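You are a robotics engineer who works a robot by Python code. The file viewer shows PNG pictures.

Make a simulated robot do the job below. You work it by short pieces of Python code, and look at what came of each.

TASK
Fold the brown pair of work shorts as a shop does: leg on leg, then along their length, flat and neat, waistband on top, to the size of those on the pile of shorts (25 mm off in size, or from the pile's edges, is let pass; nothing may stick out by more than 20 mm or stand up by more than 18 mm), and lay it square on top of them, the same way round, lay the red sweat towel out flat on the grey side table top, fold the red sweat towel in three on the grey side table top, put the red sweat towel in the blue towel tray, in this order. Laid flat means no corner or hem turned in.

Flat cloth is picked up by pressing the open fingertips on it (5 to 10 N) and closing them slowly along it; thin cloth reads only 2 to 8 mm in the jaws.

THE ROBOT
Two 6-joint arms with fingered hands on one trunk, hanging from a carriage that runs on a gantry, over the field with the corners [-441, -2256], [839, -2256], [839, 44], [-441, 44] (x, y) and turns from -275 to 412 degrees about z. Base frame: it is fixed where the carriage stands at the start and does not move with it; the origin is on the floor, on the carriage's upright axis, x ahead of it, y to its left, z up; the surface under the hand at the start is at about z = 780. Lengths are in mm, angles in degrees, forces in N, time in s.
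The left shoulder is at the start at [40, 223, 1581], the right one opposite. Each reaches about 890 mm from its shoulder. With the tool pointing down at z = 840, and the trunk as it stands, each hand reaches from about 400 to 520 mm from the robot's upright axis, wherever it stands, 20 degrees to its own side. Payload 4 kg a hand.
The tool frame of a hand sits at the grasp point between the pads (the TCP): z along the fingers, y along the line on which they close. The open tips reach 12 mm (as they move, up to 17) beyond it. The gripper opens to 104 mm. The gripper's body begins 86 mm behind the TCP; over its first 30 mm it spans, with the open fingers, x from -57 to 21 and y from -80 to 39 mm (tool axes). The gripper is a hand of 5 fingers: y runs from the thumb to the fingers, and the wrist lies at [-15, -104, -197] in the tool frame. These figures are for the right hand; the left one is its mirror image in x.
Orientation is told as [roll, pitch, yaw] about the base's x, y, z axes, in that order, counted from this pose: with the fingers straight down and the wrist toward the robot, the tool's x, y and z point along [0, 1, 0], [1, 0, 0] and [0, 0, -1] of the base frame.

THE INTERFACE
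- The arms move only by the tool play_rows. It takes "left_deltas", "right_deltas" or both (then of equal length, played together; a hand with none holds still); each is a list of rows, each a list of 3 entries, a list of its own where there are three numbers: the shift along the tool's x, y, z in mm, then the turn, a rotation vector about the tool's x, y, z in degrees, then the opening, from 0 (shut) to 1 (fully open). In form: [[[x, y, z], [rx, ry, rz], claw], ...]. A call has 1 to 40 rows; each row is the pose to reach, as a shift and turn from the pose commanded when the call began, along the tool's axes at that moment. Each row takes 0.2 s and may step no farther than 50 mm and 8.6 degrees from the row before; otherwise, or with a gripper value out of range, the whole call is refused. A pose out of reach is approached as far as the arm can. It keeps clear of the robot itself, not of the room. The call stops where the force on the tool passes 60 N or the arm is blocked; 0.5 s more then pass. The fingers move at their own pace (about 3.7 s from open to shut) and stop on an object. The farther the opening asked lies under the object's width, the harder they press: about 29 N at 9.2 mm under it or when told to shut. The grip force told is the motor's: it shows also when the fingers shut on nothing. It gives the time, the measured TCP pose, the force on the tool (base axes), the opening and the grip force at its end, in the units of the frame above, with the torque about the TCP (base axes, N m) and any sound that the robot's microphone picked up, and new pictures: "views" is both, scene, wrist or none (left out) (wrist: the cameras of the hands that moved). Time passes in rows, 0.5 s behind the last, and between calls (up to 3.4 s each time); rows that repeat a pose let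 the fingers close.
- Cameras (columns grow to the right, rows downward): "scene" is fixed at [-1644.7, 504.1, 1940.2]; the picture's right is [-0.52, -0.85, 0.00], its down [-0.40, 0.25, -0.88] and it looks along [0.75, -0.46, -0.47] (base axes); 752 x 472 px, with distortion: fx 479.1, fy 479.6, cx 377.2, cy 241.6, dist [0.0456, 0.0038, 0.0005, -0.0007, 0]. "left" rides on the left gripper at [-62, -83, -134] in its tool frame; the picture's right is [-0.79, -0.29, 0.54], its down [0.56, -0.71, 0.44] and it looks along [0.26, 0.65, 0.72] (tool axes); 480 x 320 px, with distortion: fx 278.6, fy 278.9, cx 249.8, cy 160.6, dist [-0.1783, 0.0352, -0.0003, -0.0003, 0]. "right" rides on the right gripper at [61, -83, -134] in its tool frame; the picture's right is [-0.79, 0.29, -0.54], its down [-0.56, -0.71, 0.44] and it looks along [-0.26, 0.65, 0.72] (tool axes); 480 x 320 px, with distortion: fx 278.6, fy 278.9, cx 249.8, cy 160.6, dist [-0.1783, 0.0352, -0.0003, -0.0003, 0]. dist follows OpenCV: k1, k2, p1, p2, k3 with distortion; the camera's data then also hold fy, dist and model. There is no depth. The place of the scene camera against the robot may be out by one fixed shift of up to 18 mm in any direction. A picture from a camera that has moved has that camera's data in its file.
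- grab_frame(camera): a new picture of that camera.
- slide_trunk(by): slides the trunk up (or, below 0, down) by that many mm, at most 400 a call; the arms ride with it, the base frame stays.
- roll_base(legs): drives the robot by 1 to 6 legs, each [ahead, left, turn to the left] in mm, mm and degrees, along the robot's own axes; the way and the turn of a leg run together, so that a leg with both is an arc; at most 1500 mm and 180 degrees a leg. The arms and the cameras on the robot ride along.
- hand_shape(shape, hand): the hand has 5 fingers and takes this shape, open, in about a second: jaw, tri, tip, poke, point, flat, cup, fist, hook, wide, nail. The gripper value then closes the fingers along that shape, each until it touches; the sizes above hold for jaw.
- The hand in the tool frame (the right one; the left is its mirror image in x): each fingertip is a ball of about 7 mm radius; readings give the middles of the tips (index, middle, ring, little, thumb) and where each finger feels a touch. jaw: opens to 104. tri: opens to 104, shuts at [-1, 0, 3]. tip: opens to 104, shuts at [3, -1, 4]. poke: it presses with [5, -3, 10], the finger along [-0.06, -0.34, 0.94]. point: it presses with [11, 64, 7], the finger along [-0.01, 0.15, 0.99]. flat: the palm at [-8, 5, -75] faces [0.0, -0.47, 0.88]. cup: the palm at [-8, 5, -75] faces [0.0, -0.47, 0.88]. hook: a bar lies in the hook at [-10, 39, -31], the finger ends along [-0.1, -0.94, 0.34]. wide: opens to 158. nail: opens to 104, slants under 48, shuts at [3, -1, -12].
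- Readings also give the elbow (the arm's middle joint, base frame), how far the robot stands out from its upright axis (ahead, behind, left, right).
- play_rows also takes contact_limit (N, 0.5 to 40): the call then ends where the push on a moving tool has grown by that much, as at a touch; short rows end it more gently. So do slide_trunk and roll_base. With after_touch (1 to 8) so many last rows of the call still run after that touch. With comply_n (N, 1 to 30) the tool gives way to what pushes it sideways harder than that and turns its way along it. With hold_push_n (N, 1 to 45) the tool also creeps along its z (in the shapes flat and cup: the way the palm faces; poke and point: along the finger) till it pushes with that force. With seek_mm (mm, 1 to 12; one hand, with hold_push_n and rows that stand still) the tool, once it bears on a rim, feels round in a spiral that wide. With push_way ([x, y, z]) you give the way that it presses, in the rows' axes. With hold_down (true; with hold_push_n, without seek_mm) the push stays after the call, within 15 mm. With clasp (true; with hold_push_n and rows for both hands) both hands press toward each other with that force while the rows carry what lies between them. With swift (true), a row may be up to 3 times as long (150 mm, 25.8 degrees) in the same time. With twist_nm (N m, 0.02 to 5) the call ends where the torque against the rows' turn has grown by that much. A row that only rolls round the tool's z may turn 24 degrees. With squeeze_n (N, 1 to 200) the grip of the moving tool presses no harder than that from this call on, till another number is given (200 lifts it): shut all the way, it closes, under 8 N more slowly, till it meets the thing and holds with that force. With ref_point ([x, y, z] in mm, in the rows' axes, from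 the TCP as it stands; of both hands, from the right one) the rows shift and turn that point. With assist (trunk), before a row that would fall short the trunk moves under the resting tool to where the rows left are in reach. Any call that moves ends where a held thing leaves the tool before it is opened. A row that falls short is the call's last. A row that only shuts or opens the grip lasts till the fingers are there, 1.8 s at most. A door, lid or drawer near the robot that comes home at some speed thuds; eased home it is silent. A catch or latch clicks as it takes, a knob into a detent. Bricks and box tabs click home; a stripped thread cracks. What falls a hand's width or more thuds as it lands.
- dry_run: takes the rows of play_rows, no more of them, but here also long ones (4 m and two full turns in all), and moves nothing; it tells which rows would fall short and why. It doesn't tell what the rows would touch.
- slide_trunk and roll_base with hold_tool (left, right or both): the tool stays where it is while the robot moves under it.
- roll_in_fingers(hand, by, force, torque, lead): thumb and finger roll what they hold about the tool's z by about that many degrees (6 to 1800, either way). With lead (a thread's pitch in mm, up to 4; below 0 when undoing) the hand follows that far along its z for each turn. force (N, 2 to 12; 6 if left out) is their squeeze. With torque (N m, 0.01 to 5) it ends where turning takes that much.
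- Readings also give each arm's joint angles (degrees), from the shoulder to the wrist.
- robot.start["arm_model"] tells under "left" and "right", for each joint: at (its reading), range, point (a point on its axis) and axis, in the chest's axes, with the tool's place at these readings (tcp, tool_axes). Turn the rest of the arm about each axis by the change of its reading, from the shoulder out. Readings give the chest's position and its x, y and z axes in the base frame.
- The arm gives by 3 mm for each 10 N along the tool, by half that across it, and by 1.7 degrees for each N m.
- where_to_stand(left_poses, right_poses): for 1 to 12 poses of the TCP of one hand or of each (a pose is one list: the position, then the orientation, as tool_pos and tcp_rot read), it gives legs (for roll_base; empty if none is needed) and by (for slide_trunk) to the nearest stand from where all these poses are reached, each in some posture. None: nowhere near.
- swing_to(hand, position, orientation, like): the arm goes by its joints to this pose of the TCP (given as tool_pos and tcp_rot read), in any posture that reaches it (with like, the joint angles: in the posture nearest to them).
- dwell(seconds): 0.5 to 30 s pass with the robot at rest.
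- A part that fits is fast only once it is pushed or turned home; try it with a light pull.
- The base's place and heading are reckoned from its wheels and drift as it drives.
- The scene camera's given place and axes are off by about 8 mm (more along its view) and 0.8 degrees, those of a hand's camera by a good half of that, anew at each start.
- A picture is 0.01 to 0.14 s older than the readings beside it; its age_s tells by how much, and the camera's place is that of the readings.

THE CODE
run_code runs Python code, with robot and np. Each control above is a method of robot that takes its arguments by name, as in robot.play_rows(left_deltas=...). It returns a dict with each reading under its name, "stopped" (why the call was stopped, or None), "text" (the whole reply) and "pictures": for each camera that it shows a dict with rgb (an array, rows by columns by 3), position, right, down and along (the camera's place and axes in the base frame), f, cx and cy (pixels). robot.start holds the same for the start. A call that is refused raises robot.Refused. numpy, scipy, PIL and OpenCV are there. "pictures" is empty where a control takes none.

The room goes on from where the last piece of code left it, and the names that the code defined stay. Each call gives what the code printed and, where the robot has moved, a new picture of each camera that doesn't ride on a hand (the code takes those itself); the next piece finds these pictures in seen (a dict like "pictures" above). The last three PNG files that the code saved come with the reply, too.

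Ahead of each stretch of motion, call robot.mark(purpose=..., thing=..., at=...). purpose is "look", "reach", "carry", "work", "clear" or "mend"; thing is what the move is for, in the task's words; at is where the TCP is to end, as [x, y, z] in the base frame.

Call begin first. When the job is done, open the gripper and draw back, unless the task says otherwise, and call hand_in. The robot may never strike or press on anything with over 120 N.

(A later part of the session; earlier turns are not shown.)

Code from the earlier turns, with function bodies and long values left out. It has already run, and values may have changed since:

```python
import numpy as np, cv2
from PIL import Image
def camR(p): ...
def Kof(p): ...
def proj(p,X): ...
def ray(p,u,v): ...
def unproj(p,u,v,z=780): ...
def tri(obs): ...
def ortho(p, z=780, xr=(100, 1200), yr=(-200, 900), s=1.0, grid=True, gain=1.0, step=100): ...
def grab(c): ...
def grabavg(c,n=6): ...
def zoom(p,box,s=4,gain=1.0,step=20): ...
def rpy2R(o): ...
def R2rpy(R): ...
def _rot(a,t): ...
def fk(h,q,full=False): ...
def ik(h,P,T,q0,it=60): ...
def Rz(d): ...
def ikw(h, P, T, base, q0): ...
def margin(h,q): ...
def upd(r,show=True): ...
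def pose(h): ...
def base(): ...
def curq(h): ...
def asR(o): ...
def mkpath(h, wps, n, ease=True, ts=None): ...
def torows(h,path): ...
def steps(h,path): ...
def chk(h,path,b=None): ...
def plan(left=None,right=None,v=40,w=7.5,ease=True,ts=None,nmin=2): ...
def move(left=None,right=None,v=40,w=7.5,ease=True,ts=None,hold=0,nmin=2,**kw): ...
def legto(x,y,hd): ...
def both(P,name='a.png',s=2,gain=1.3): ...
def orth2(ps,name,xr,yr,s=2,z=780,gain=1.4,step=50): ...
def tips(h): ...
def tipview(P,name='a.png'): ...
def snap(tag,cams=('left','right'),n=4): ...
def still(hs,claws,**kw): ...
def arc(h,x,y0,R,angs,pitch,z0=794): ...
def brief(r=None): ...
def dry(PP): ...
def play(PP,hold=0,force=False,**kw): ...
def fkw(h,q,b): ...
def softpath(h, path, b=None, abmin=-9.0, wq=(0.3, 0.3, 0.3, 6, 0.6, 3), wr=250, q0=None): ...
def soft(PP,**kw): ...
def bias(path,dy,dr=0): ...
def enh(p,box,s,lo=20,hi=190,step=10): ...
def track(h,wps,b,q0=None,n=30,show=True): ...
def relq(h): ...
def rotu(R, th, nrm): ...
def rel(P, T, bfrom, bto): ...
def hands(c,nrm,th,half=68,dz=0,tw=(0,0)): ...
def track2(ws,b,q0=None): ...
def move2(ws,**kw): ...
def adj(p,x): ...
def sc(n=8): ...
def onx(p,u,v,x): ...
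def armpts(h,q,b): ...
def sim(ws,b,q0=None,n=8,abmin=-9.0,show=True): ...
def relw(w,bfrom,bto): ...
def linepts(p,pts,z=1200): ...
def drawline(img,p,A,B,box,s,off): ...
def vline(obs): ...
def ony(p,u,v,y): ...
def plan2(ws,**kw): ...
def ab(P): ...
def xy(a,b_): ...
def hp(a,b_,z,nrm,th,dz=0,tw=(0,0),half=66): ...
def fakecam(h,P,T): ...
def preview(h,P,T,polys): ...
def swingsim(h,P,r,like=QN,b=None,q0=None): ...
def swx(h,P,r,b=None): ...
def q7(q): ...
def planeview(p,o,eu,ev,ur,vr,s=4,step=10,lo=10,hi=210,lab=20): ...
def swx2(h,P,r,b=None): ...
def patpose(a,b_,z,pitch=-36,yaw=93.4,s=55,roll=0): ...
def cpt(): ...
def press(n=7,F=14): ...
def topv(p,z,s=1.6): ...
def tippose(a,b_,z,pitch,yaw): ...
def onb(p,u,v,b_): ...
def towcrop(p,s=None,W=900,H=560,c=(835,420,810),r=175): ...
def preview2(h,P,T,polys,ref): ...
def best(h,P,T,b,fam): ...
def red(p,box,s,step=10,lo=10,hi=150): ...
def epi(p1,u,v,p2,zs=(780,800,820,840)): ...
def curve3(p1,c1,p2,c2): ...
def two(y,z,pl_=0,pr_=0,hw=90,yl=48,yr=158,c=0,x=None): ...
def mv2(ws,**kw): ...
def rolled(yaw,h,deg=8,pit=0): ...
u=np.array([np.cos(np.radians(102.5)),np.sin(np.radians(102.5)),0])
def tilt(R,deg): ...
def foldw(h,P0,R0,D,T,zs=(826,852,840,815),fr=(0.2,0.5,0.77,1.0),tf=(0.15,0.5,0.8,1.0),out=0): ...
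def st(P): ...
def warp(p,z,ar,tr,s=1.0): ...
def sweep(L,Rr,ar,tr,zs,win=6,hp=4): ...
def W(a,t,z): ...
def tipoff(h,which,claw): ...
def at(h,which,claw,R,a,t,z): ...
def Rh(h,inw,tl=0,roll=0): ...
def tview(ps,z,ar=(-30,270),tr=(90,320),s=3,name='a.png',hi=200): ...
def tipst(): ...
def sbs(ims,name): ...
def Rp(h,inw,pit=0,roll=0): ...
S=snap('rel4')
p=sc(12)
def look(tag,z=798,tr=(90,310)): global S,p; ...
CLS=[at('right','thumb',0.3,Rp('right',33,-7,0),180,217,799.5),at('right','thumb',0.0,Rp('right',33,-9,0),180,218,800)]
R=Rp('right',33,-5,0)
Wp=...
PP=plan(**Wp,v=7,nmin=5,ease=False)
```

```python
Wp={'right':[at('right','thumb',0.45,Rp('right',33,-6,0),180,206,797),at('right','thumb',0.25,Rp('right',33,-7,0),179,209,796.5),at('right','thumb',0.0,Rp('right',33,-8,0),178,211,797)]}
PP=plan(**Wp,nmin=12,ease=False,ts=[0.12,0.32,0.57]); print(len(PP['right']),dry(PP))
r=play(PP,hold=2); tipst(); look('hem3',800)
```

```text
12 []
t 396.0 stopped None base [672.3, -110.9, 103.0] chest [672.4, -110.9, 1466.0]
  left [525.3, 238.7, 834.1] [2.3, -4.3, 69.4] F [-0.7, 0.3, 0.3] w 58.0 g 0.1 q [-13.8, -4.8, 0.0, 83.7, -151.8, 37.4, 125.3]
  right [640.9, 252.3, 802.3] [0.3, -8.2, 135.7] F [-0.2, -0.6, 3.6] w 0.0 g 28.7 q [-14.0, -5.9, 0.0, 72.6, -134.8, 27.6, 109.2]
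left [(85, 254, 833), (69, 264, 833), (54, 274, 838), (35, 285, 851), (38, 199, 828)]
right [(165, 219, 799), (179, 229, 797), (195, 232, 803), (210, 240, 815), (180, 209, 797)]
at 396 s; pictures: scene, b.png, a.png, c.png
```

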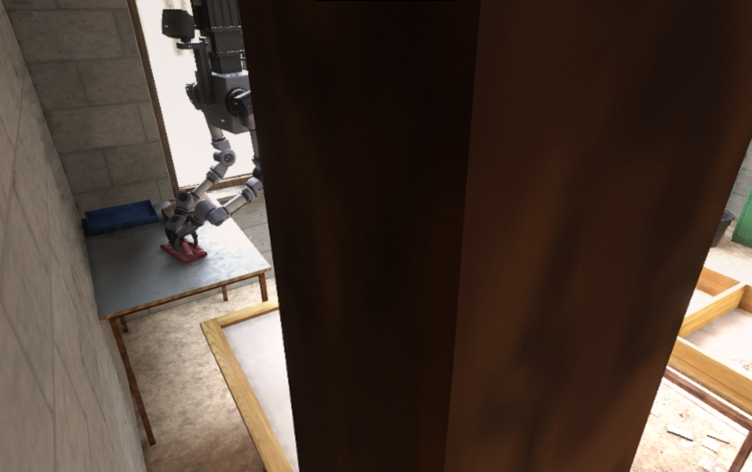

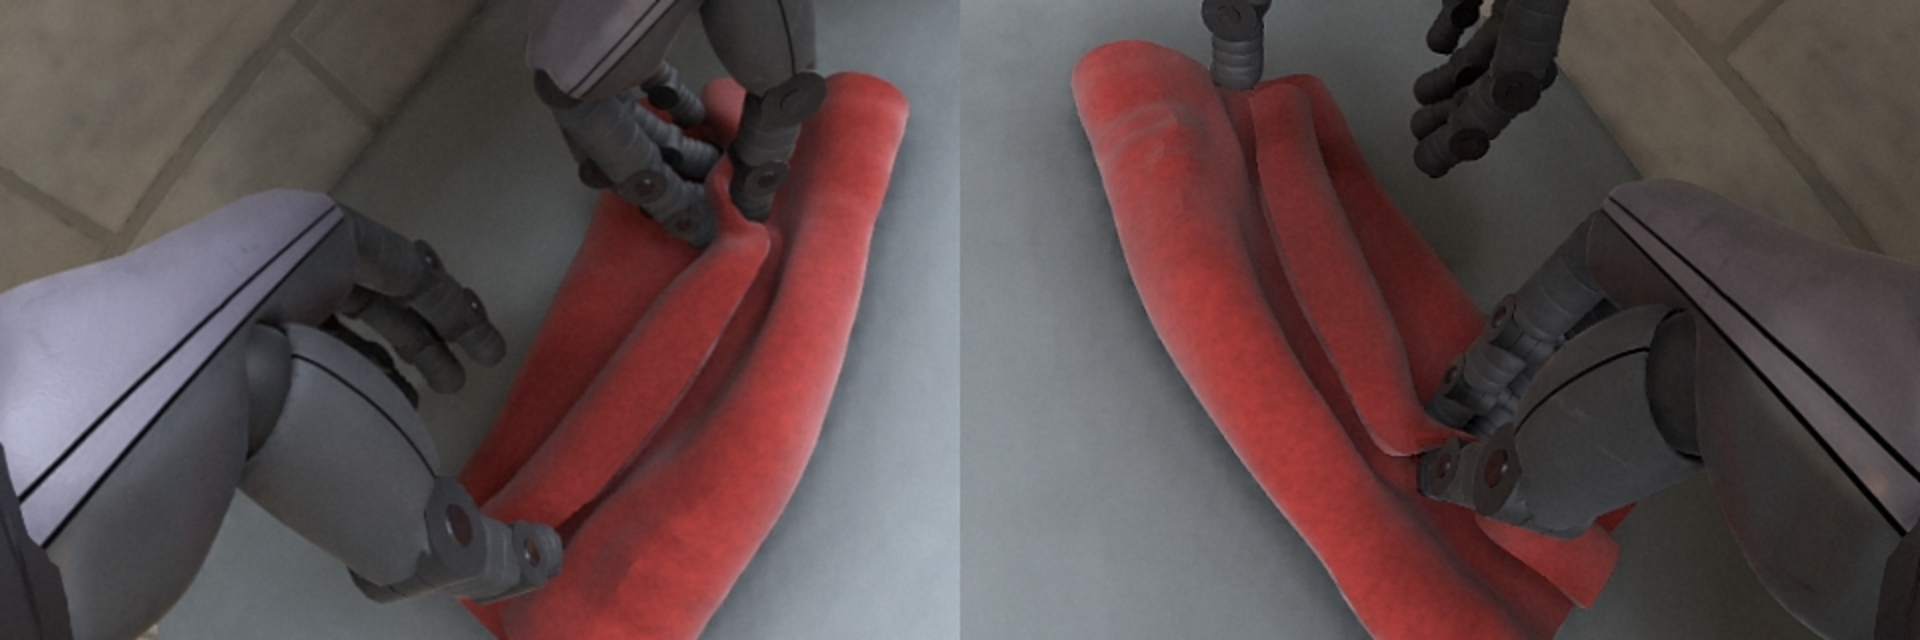

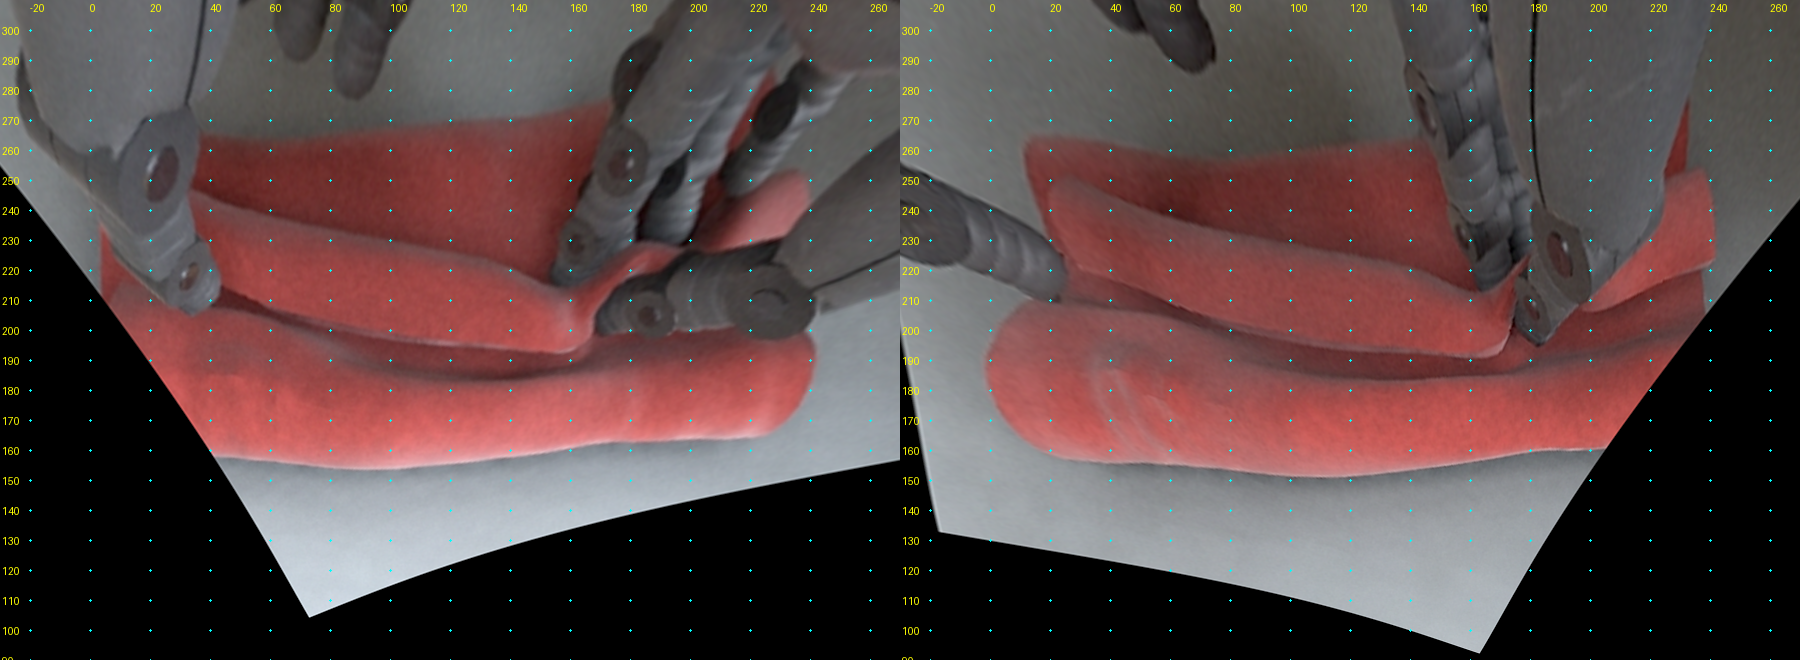

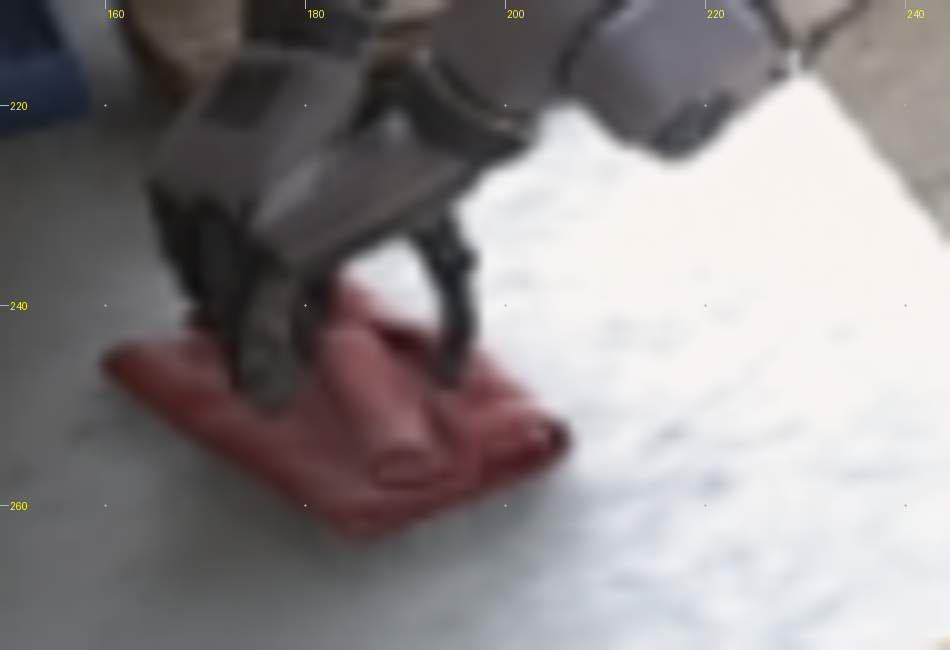

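```python
PR,RR0=pose('right'); PL,RL0=pose('left')
Wp={'right':[(W(178,208,826),Rp('right',33,-7,0),0),(W(182,200,848),Rp('right',33,-6,0),0)],
    'left':[(PL+[0,0,10]-u*8,RL0,0.55),(PL+[0,0,18]-u*22,RL0,0.55)]}
robot.mark(purpose='mend',thing='red sweat towel (lift the hem of the second flap)',at=Wp['right'][-1][0].round().tolist())
PP=plan(**Wp,v=10,nmin=6); print(len(PP['right']),dry(PP))
r=play(PP); tipst(); look('hem4',815)
```

```text
7 []
t 397.9 stopped None base [672.2, -110.9, 103.0] chest [672.3, -110.9, 1465.9]
  left [530.5, 217.1, 851.6] [2.3, -4.3, 69.4] F [-0.8, 0.4, 0.3] w 58.0 g 0.1 q [-18.3, -5.3, 0.0, 90.8, -153.3, 39.9, 126.7]
  right [652.3, 237.9, 847.1] [0.1, -6.1, 135.1] F [-0.7, -0.1, 0.0] w 0.0 g 29.2 q [-19.5, -5.2, 0.0, 89.0, -148.3, 37.1, 124.6]
left [(85, 232, 850), (70, 242, 850), (54, 252, 856), (35, 263, 869), (38, 176, 846)]
right [(173, 202, 843), (187, 212, 842), (204, 214, 848), (218, 223, 860), (188, 192, 842)]
at 398 s; pictures: scene, b.png, a.png, c.png
```

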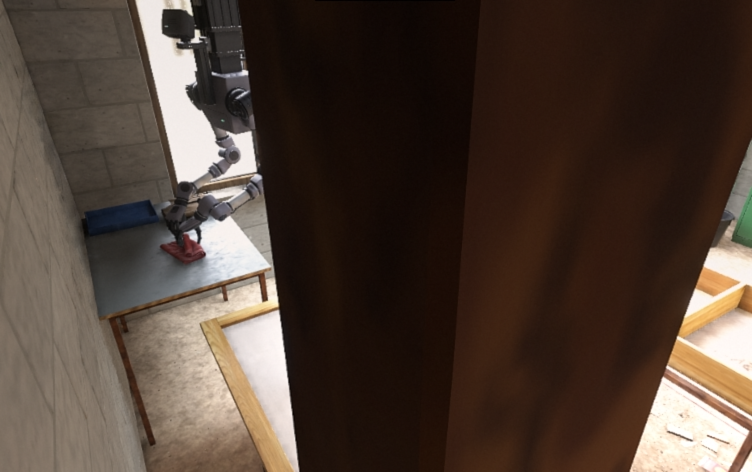

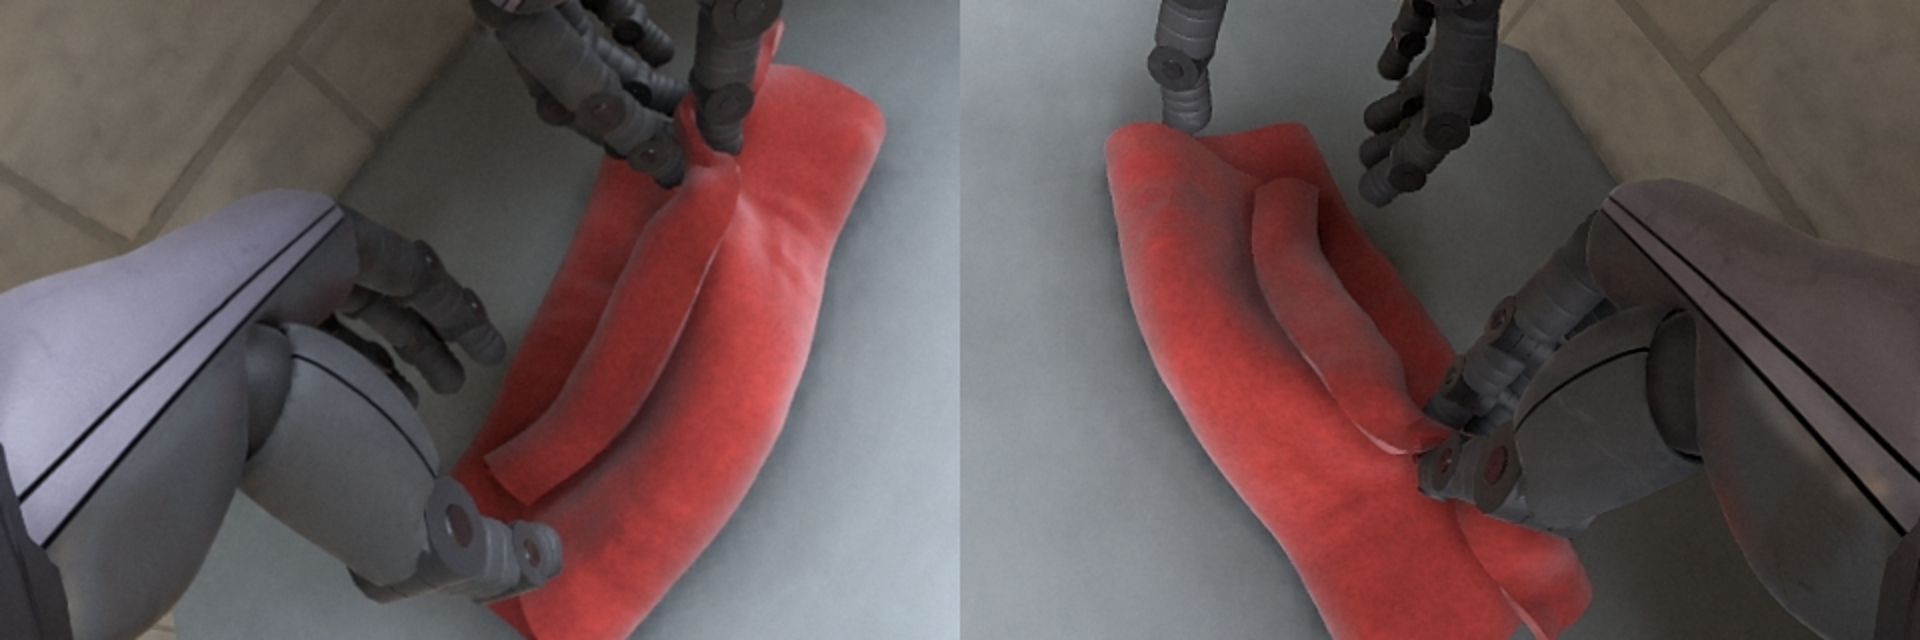

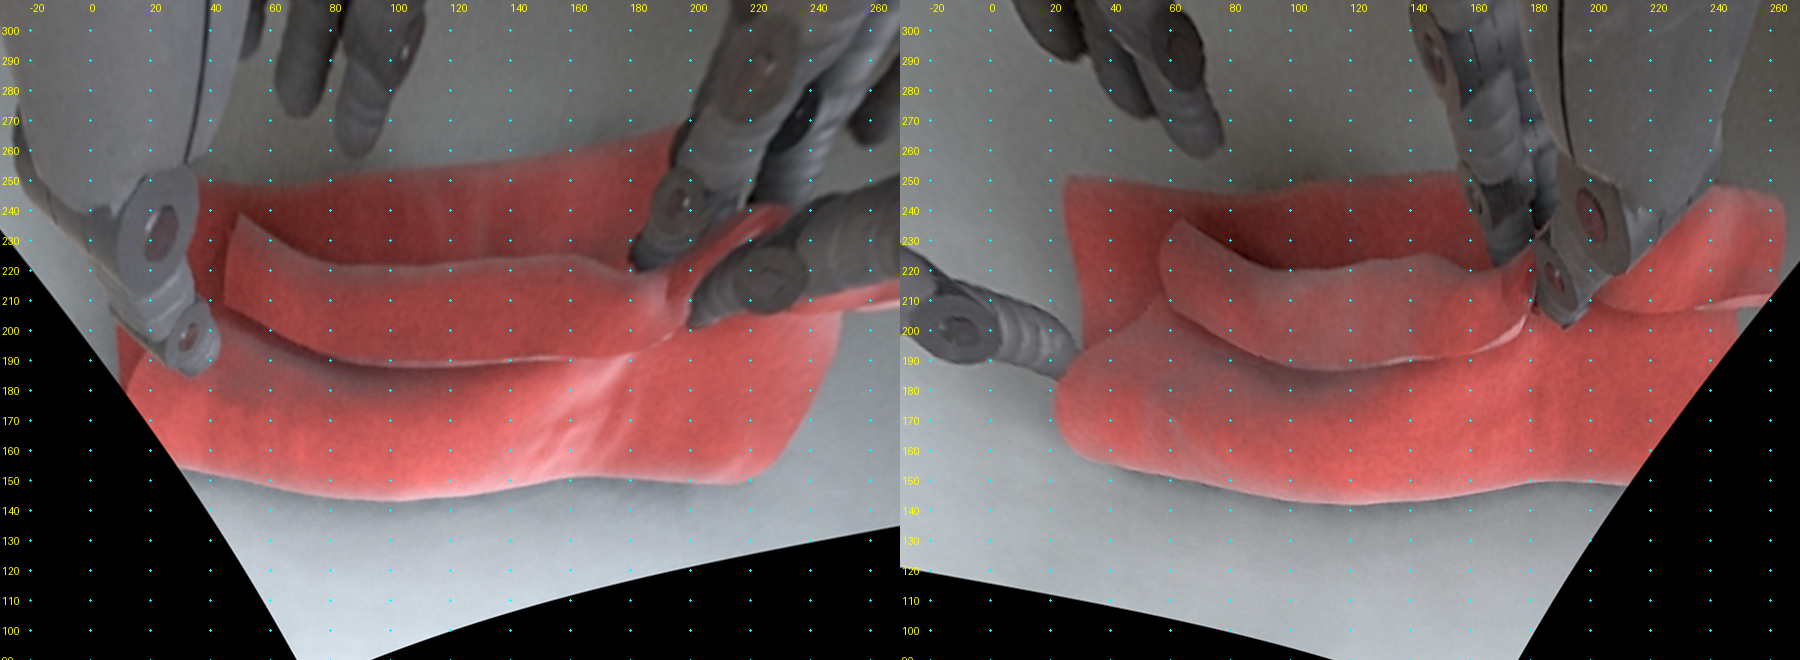

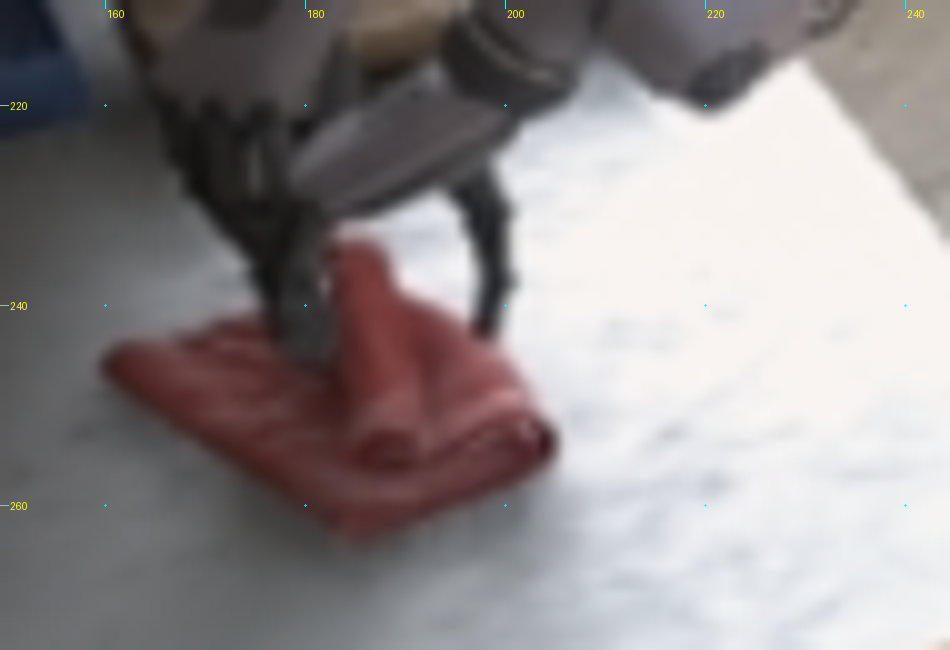

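```python
S=snap('hem4b',n=8); L,Rr=S['left'],S['right']; p=sc(16)
sbs([red(L,(220,60,420,320),4,20,20,190),red(Rr,(60,40,260,300),4,20,20,190)],'a.png')
red(p,(165,225,212,268),20,5,20,200).save('c.png')
print(st(L['position']),L['position'][2],st(Rr['position']),Rr['position'][2])
```

```text
[67. 89.] 975.5463673291837 [184.  86.] 971.4
at 398 s; pictures: a.png, c.png
```

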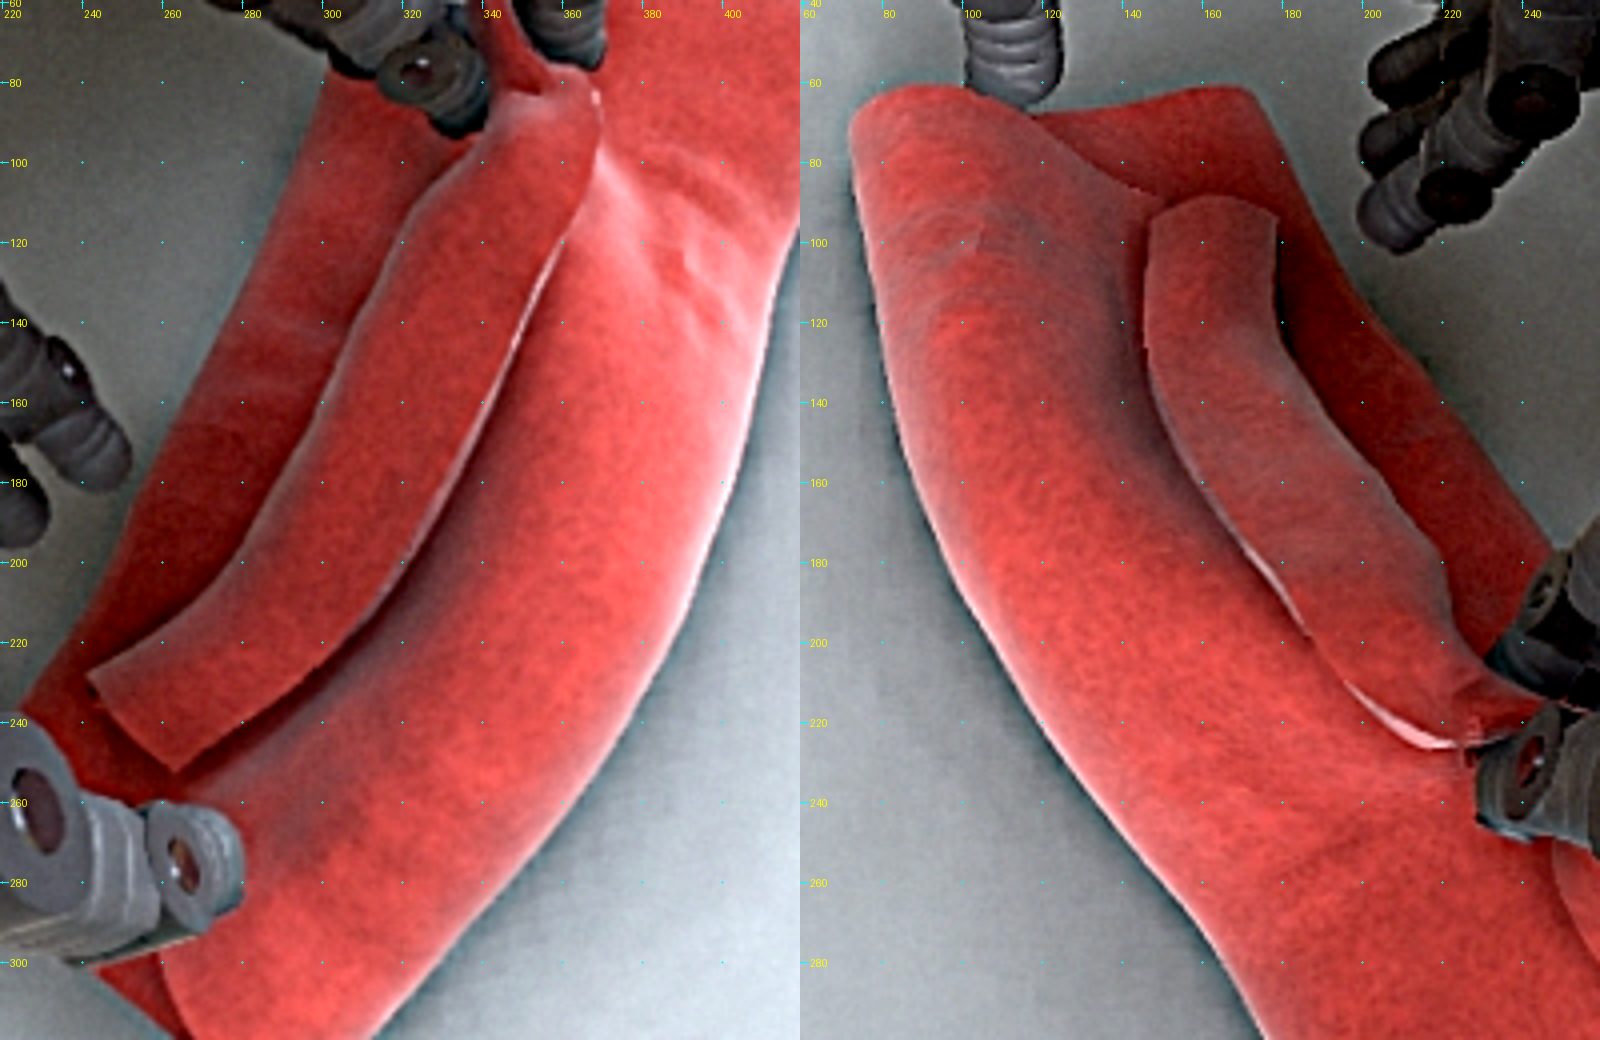

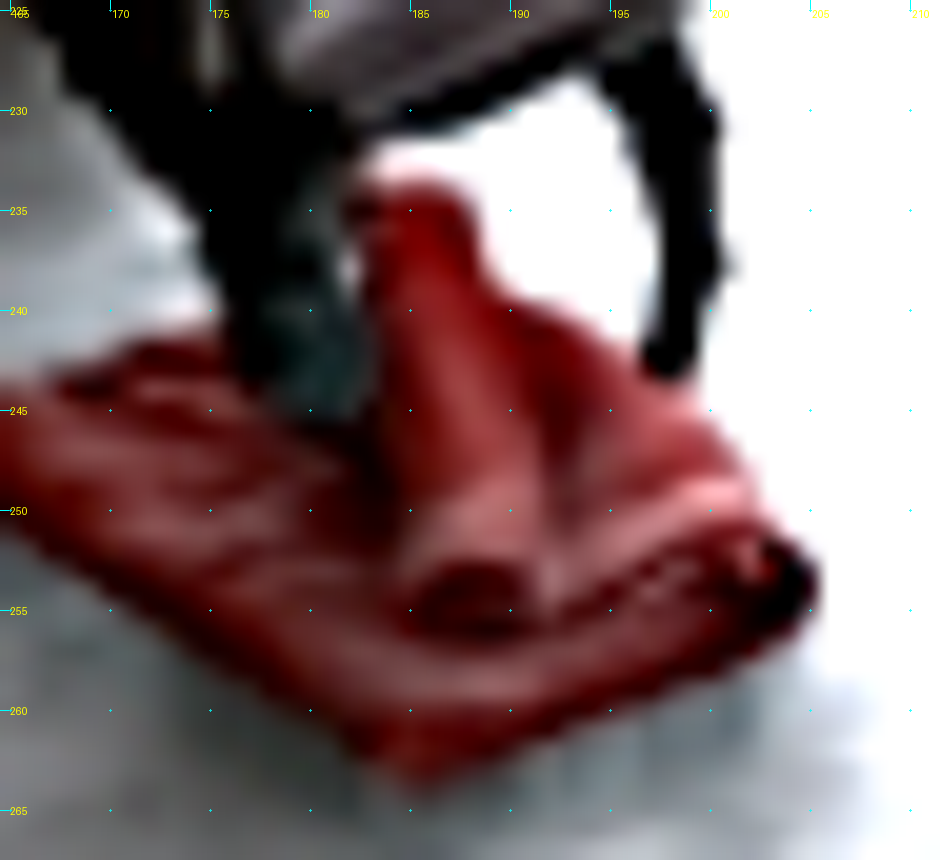

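```python
for a,b in [((263,252),(147,95)),((241,229),(178,94)),((252,242),(163,88))]:
    X,e=tri([(L,*a),(Rr,*b)]); print(st(X),X[2].round(),e)
X,e=tri([(L,263,252),(Rr,147,95),(p,191.5,254.5)]); print('3cam',st(X),X[2].round(),e)
for z in (800,805,810,815,820,825):
    print(z,[st(unproj(L,uu,vv,z)).tolist() for uu,vv in[(263,252),(290,233),(310,215),(330,183)]],[st(unproj(L,uu,vv,z)).tolist() for uu,vv in[(241,229),(268,213),(283,190),(298,163)]])
# crest line seen from the scene camera vs the left camera
print(curve3(L,[(252,242),(278,224),(296,203),(314,173),(330,135)],p,[(188.5,252),(187.5,247),(186.5,241),(185.5,235)]))
```

```text
[ 41. 227.] 790.0 [array([0.8, 0.6]), array([ 0.8, -0.4])]
[ 47. 258.] 793.0 [array([0.7, 0.4]), array([ 0.6, -0.3])]
[ 44. 237.] 800.0 [array([-1.3, -0.9]), array([-1.2,  0.6])]
3cam [ 42. 222.] 793.0 [array([2.9, 1.8]), array([-2.2, -1.7]), array([-0.9, -0.1])]
800 [[43.0, 220.0], [66.0, 208.0], [84.0, 200.0], [112.0, 198.0]] [[47.0, 252.0], [71.0, 236.0], [93.0, 234.0], [119.0, 234.0]]
805 [[43.0, 217.0], [66.0, 204.0], [84.0, 197.0], [111.0, 195.0]] [[48.0, 248.0], [70.0, 232.0], [92.0, 230.0], [117.0, 230.0]]
810 [[44.0, 213.0], [66.0, 201.0], [83.0, 194.0], [109.0, 192.0]] [[49.0, 243.0], [70.0, 227.0], [91.0, 226.0], [116.0, 226.0]]
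815 [[45.0, 209.0], [66.0, 198.0], [83.0, 191.0], [108.0, 189.0]] [[49.0, 239.0], [70.0, 223.0], [91.0, 222.0], [114.0, 222.0]]
820 [[46.0, 206.0], [66.0, 194.0], [82.0, 188.0], [107.0, 186.0]] [[50.0, 234.0], [70.0, 219.0], [90.0, 218.0], [113.0, 218.0]]
825 [[46.0, 202.0], [66.0, 191.0], [82.0, 184.0], [106.0, 183.0]] [[50.0, 229.0], [70.0, 215.0], [89.0, 213.0], [111.0, 214.0]]
[([513.0, 236.0, 808.0], np.float64(0.1)), ([536.0, 233.0, 801.0], np.float64(0.1)), ([557.0, 230.0, 805.0], np.float64(0.1)), ([582.0, 226.0, 816.0], np.float64(0.1)), ([607.0, 221.0, 834.0], np.float64(0.0))]
at 398 s; pictures: none, as the robot has not moved
```

```python
R=Rp('left',34,1,0)
A=[at('left','thumb',0.48,Rp('left',34,-1,0),56,193,826),at('left','thumb',0.46,R,62,197,804)]
B=[at('left','thumb',0.23,Rp('left',34,0,0),63,199,803.5),at('left','thumb',0.0,Rp('left',34,-2,0),64,201,803.5)]
track('left',A+B,base())
robot.mark(purpose='mend',thing='red sweat towel (take the left end of the second flap)',at=B[-1][0].round().tolist())
PP=plan(left=A,v=11,nmin=6); print(len(PP['left']),dry(PP))
r=play(PP); tipst(); look('hem5',805)
```

```text
left [542.8 233.7 829.8] [ 0.  -1.  68.5] q [ -12.9   -6.6   83.4 -156.    41.8  128.3] err 0.0 min|q5| 40 minab -7 dq 0
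left [547.4 238.  806.7] [ 0.   1.  68.5] q [ -10.1   -7.2   77.1 -157.8   39.7  128.6] err 0.0 min|q5| 40 minab -7 dq 0
left [543.6 229.  806.7] [ 0.   0.  68.5] q [ -11.8   -6.4   78.1 -155.1   38.5  126.7] err 0.0 min|q5| 39 minab -7 dq 0
left [539.7 220.  807. ] [ 0.  -2.  68.5] q [ -13.8   -5.5   78.5 -150.1   36.2  122.8] err 0.0 min|q5| 36 minab -6 dq 0
7 []
t 399.7 stopped None base [672.2, -110.9, 103.0] chest [672.3, -110.9, 1466.0]
  left [546.8, 238.7, 807.0] [0.3, 0.9, 68.5] F [-0.5, 0.2, 0.1] w 48.8 g 0.0 q [-10.1, -7.3, 0.0, 77.2, -157.9, 39.6, 128.5]
  right [652.0, 237.6, 846.9] [0.1, -6.1, 135.1] F [-0.8, -0.1, -0.4] w 0.0 g 29.1 q [-19.5, -5.3, 0.0, 89.0, -148.3, 37.0, 124.6]
left [(103, 245, 803), (88, 256, 802), (73, 266, 806), (55, 279, 818), (61, 198, 805)]
right [(173, 202, 843), (187, 212, 842), (204, 214, 848), (218, 223, 859), (187, 192, 842)]
at 400 s; pictures: scene, b.png, a.png, c.png
```

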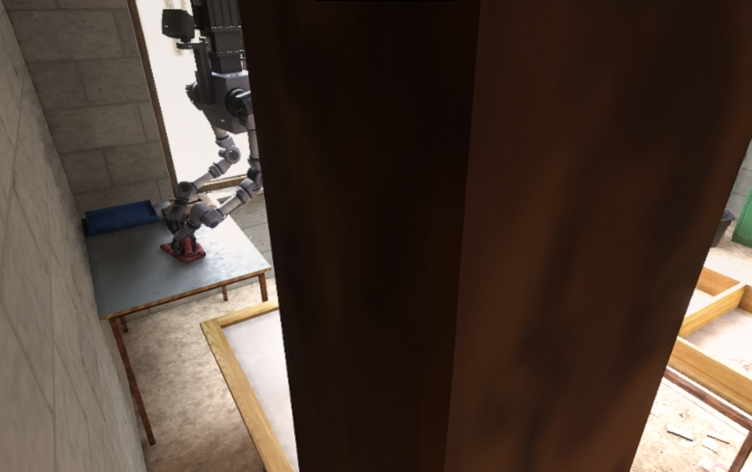

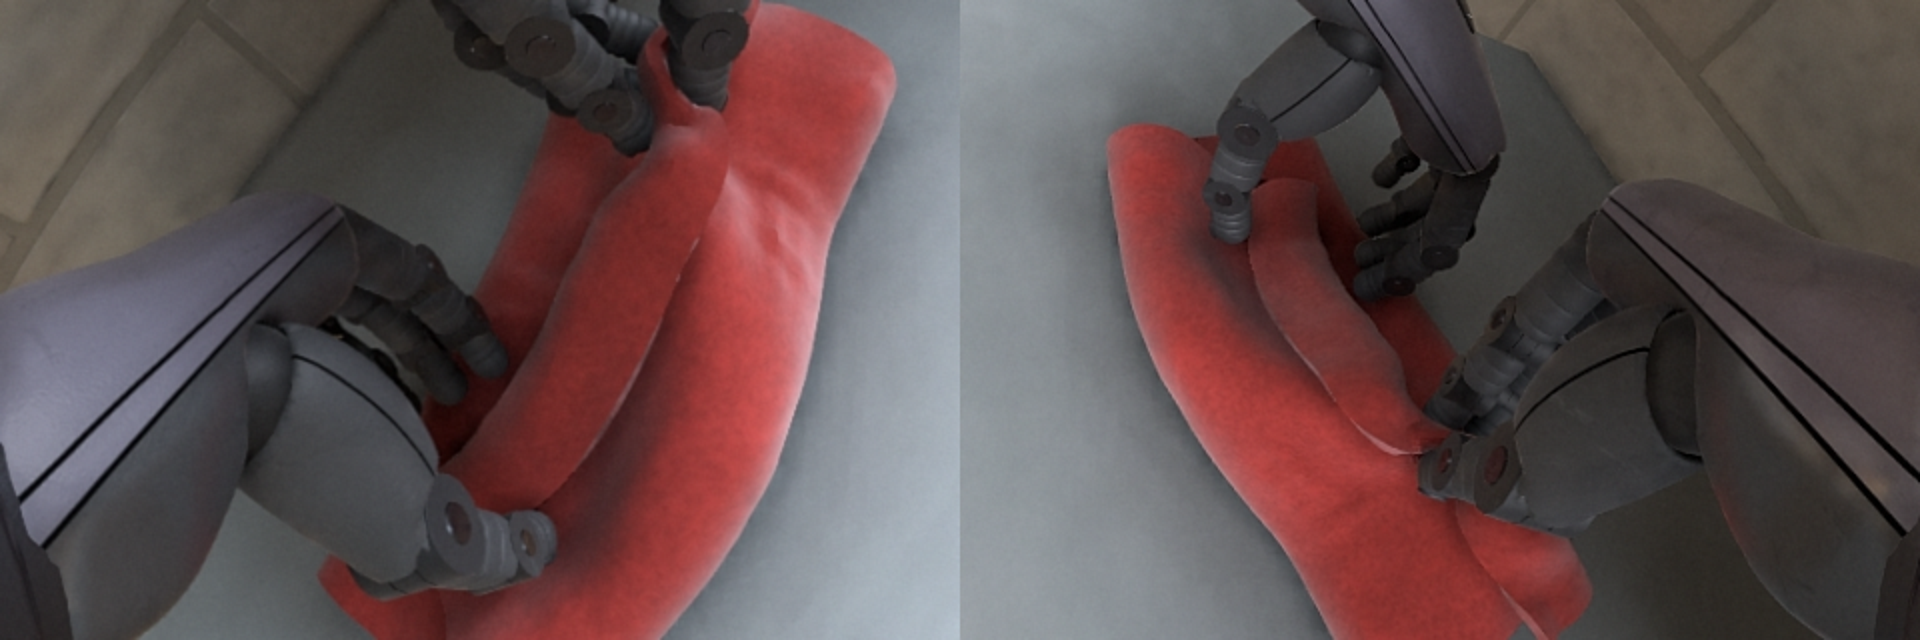

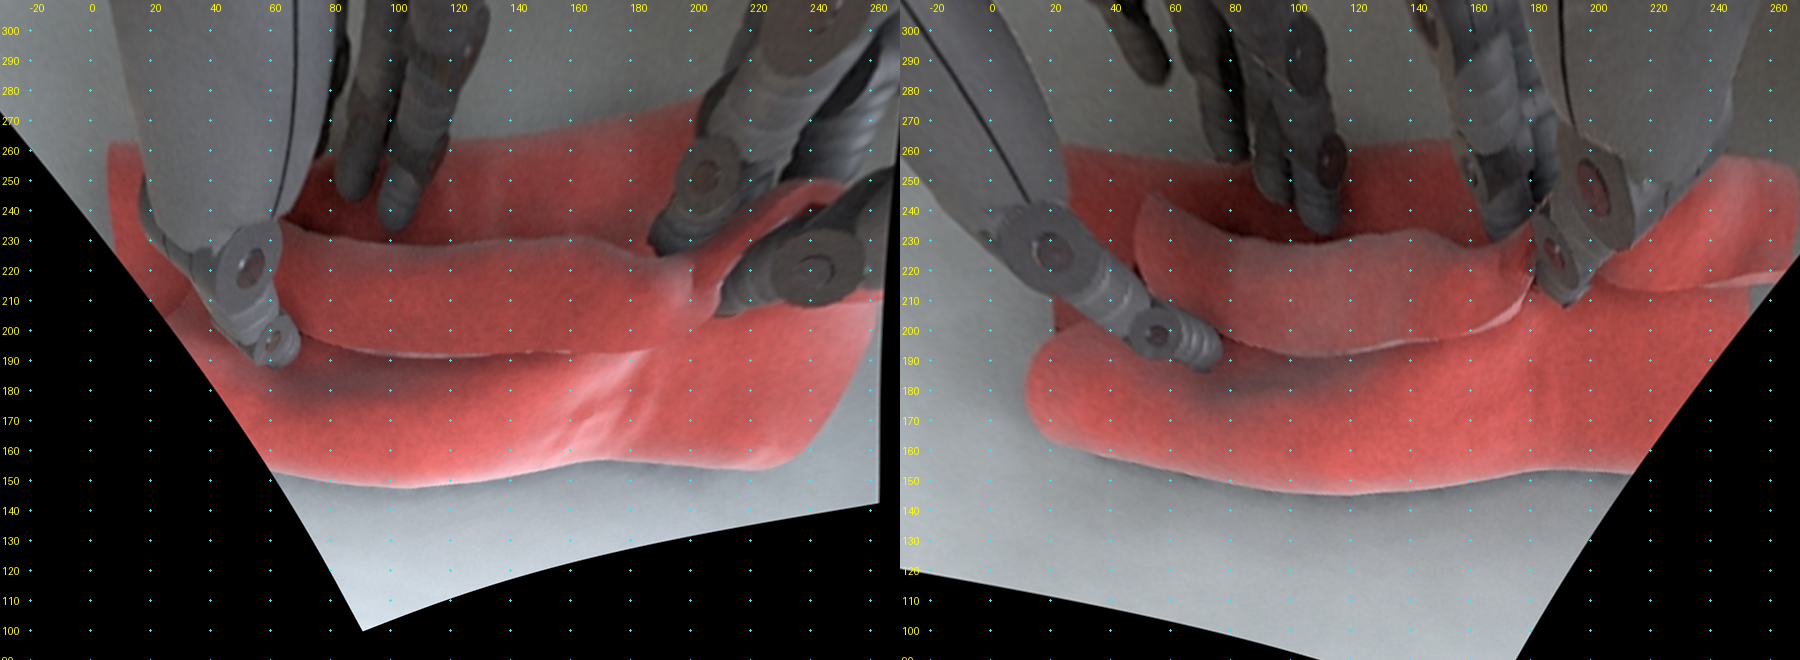

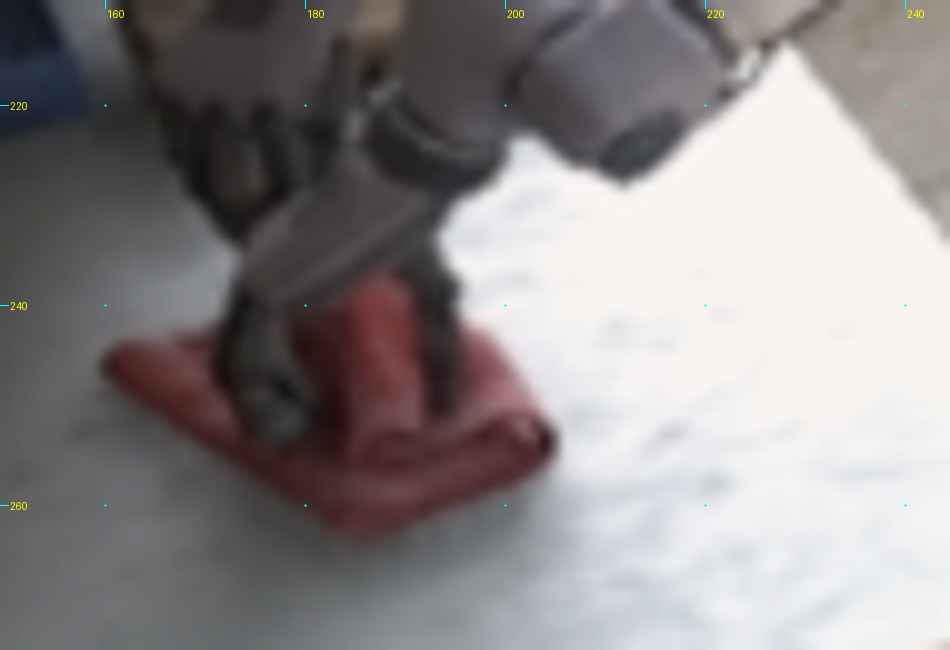

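```python
B=[at('left','thumb',0.46,Rp('left',35,-5,0),61,196,797.5),at('left','thumb',0.23,Rp('left',35,-7,0),62,199,797.5),at('left','thumb',0.0,Rp('left',35,-9,0),63,202,798.5)]
track('left',B,base())
PP=plan(left=B,nmin=13,ease=False,ts=[0.15,0.38,0.61]); print(len(PP['left']),dry(PP))
r=play(PP,hold=2); tipst(); look('hem6',805)
```

```text
left [547.  236.2 803.4] [-0.  -5.  67.5] q [ -11.8   -6.2   73.6 -143.7   32.6  115.4] err 0.0 min|q5| 33 minab -7 dq 1
left [542.7 228.2 803. ] [-0.  -7.  67.5] q [ -13.4   -5.6   73.3 -137.1   30.6  109.5] err 0.0 min|q5| 31 minab -6 dq 0
left [538.4 220.2 802.8] [-0.  -9.  67.5] q [ -15.    -5.1   72.8 -129.9   28.8  102.8] err 0.0 min|q5| 29 minab -6 dq 0
13 []
t 403.2 stopped None base [672.2, -110.9, 103.0] chest [672.3, -110.9, 1466.0]
  left [538.3, 219.6, 803.1] [-0.2, -8.9, 67.6] F [0.6, 0.9, 1.3] w 7.2 g 29.0 q [-15.0, -5.0, 0.0, 73.0, -130.3, 29.1, 103.4]
  right [651.9, 237.5, 846.7] [0.1, -6.1, 135.1] F [-1.5, -0.2, -0.6] w 0.0 g 28.8 q [-19.5, -5.3, 0.0, 89.0, -148.3, 37.0, 124.6]
left [(80, 213, 801), (66, 223, 803), (49, 228, 803), (33, 238, 816), (65, 203, 803)]
right [(173, 202, 843), (186, 212, 841), (204, 214, 848), (218, 223, 859), (187, 192, 842)]
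at 403 s; pictures: scene, b.png, a.png, c.png
```

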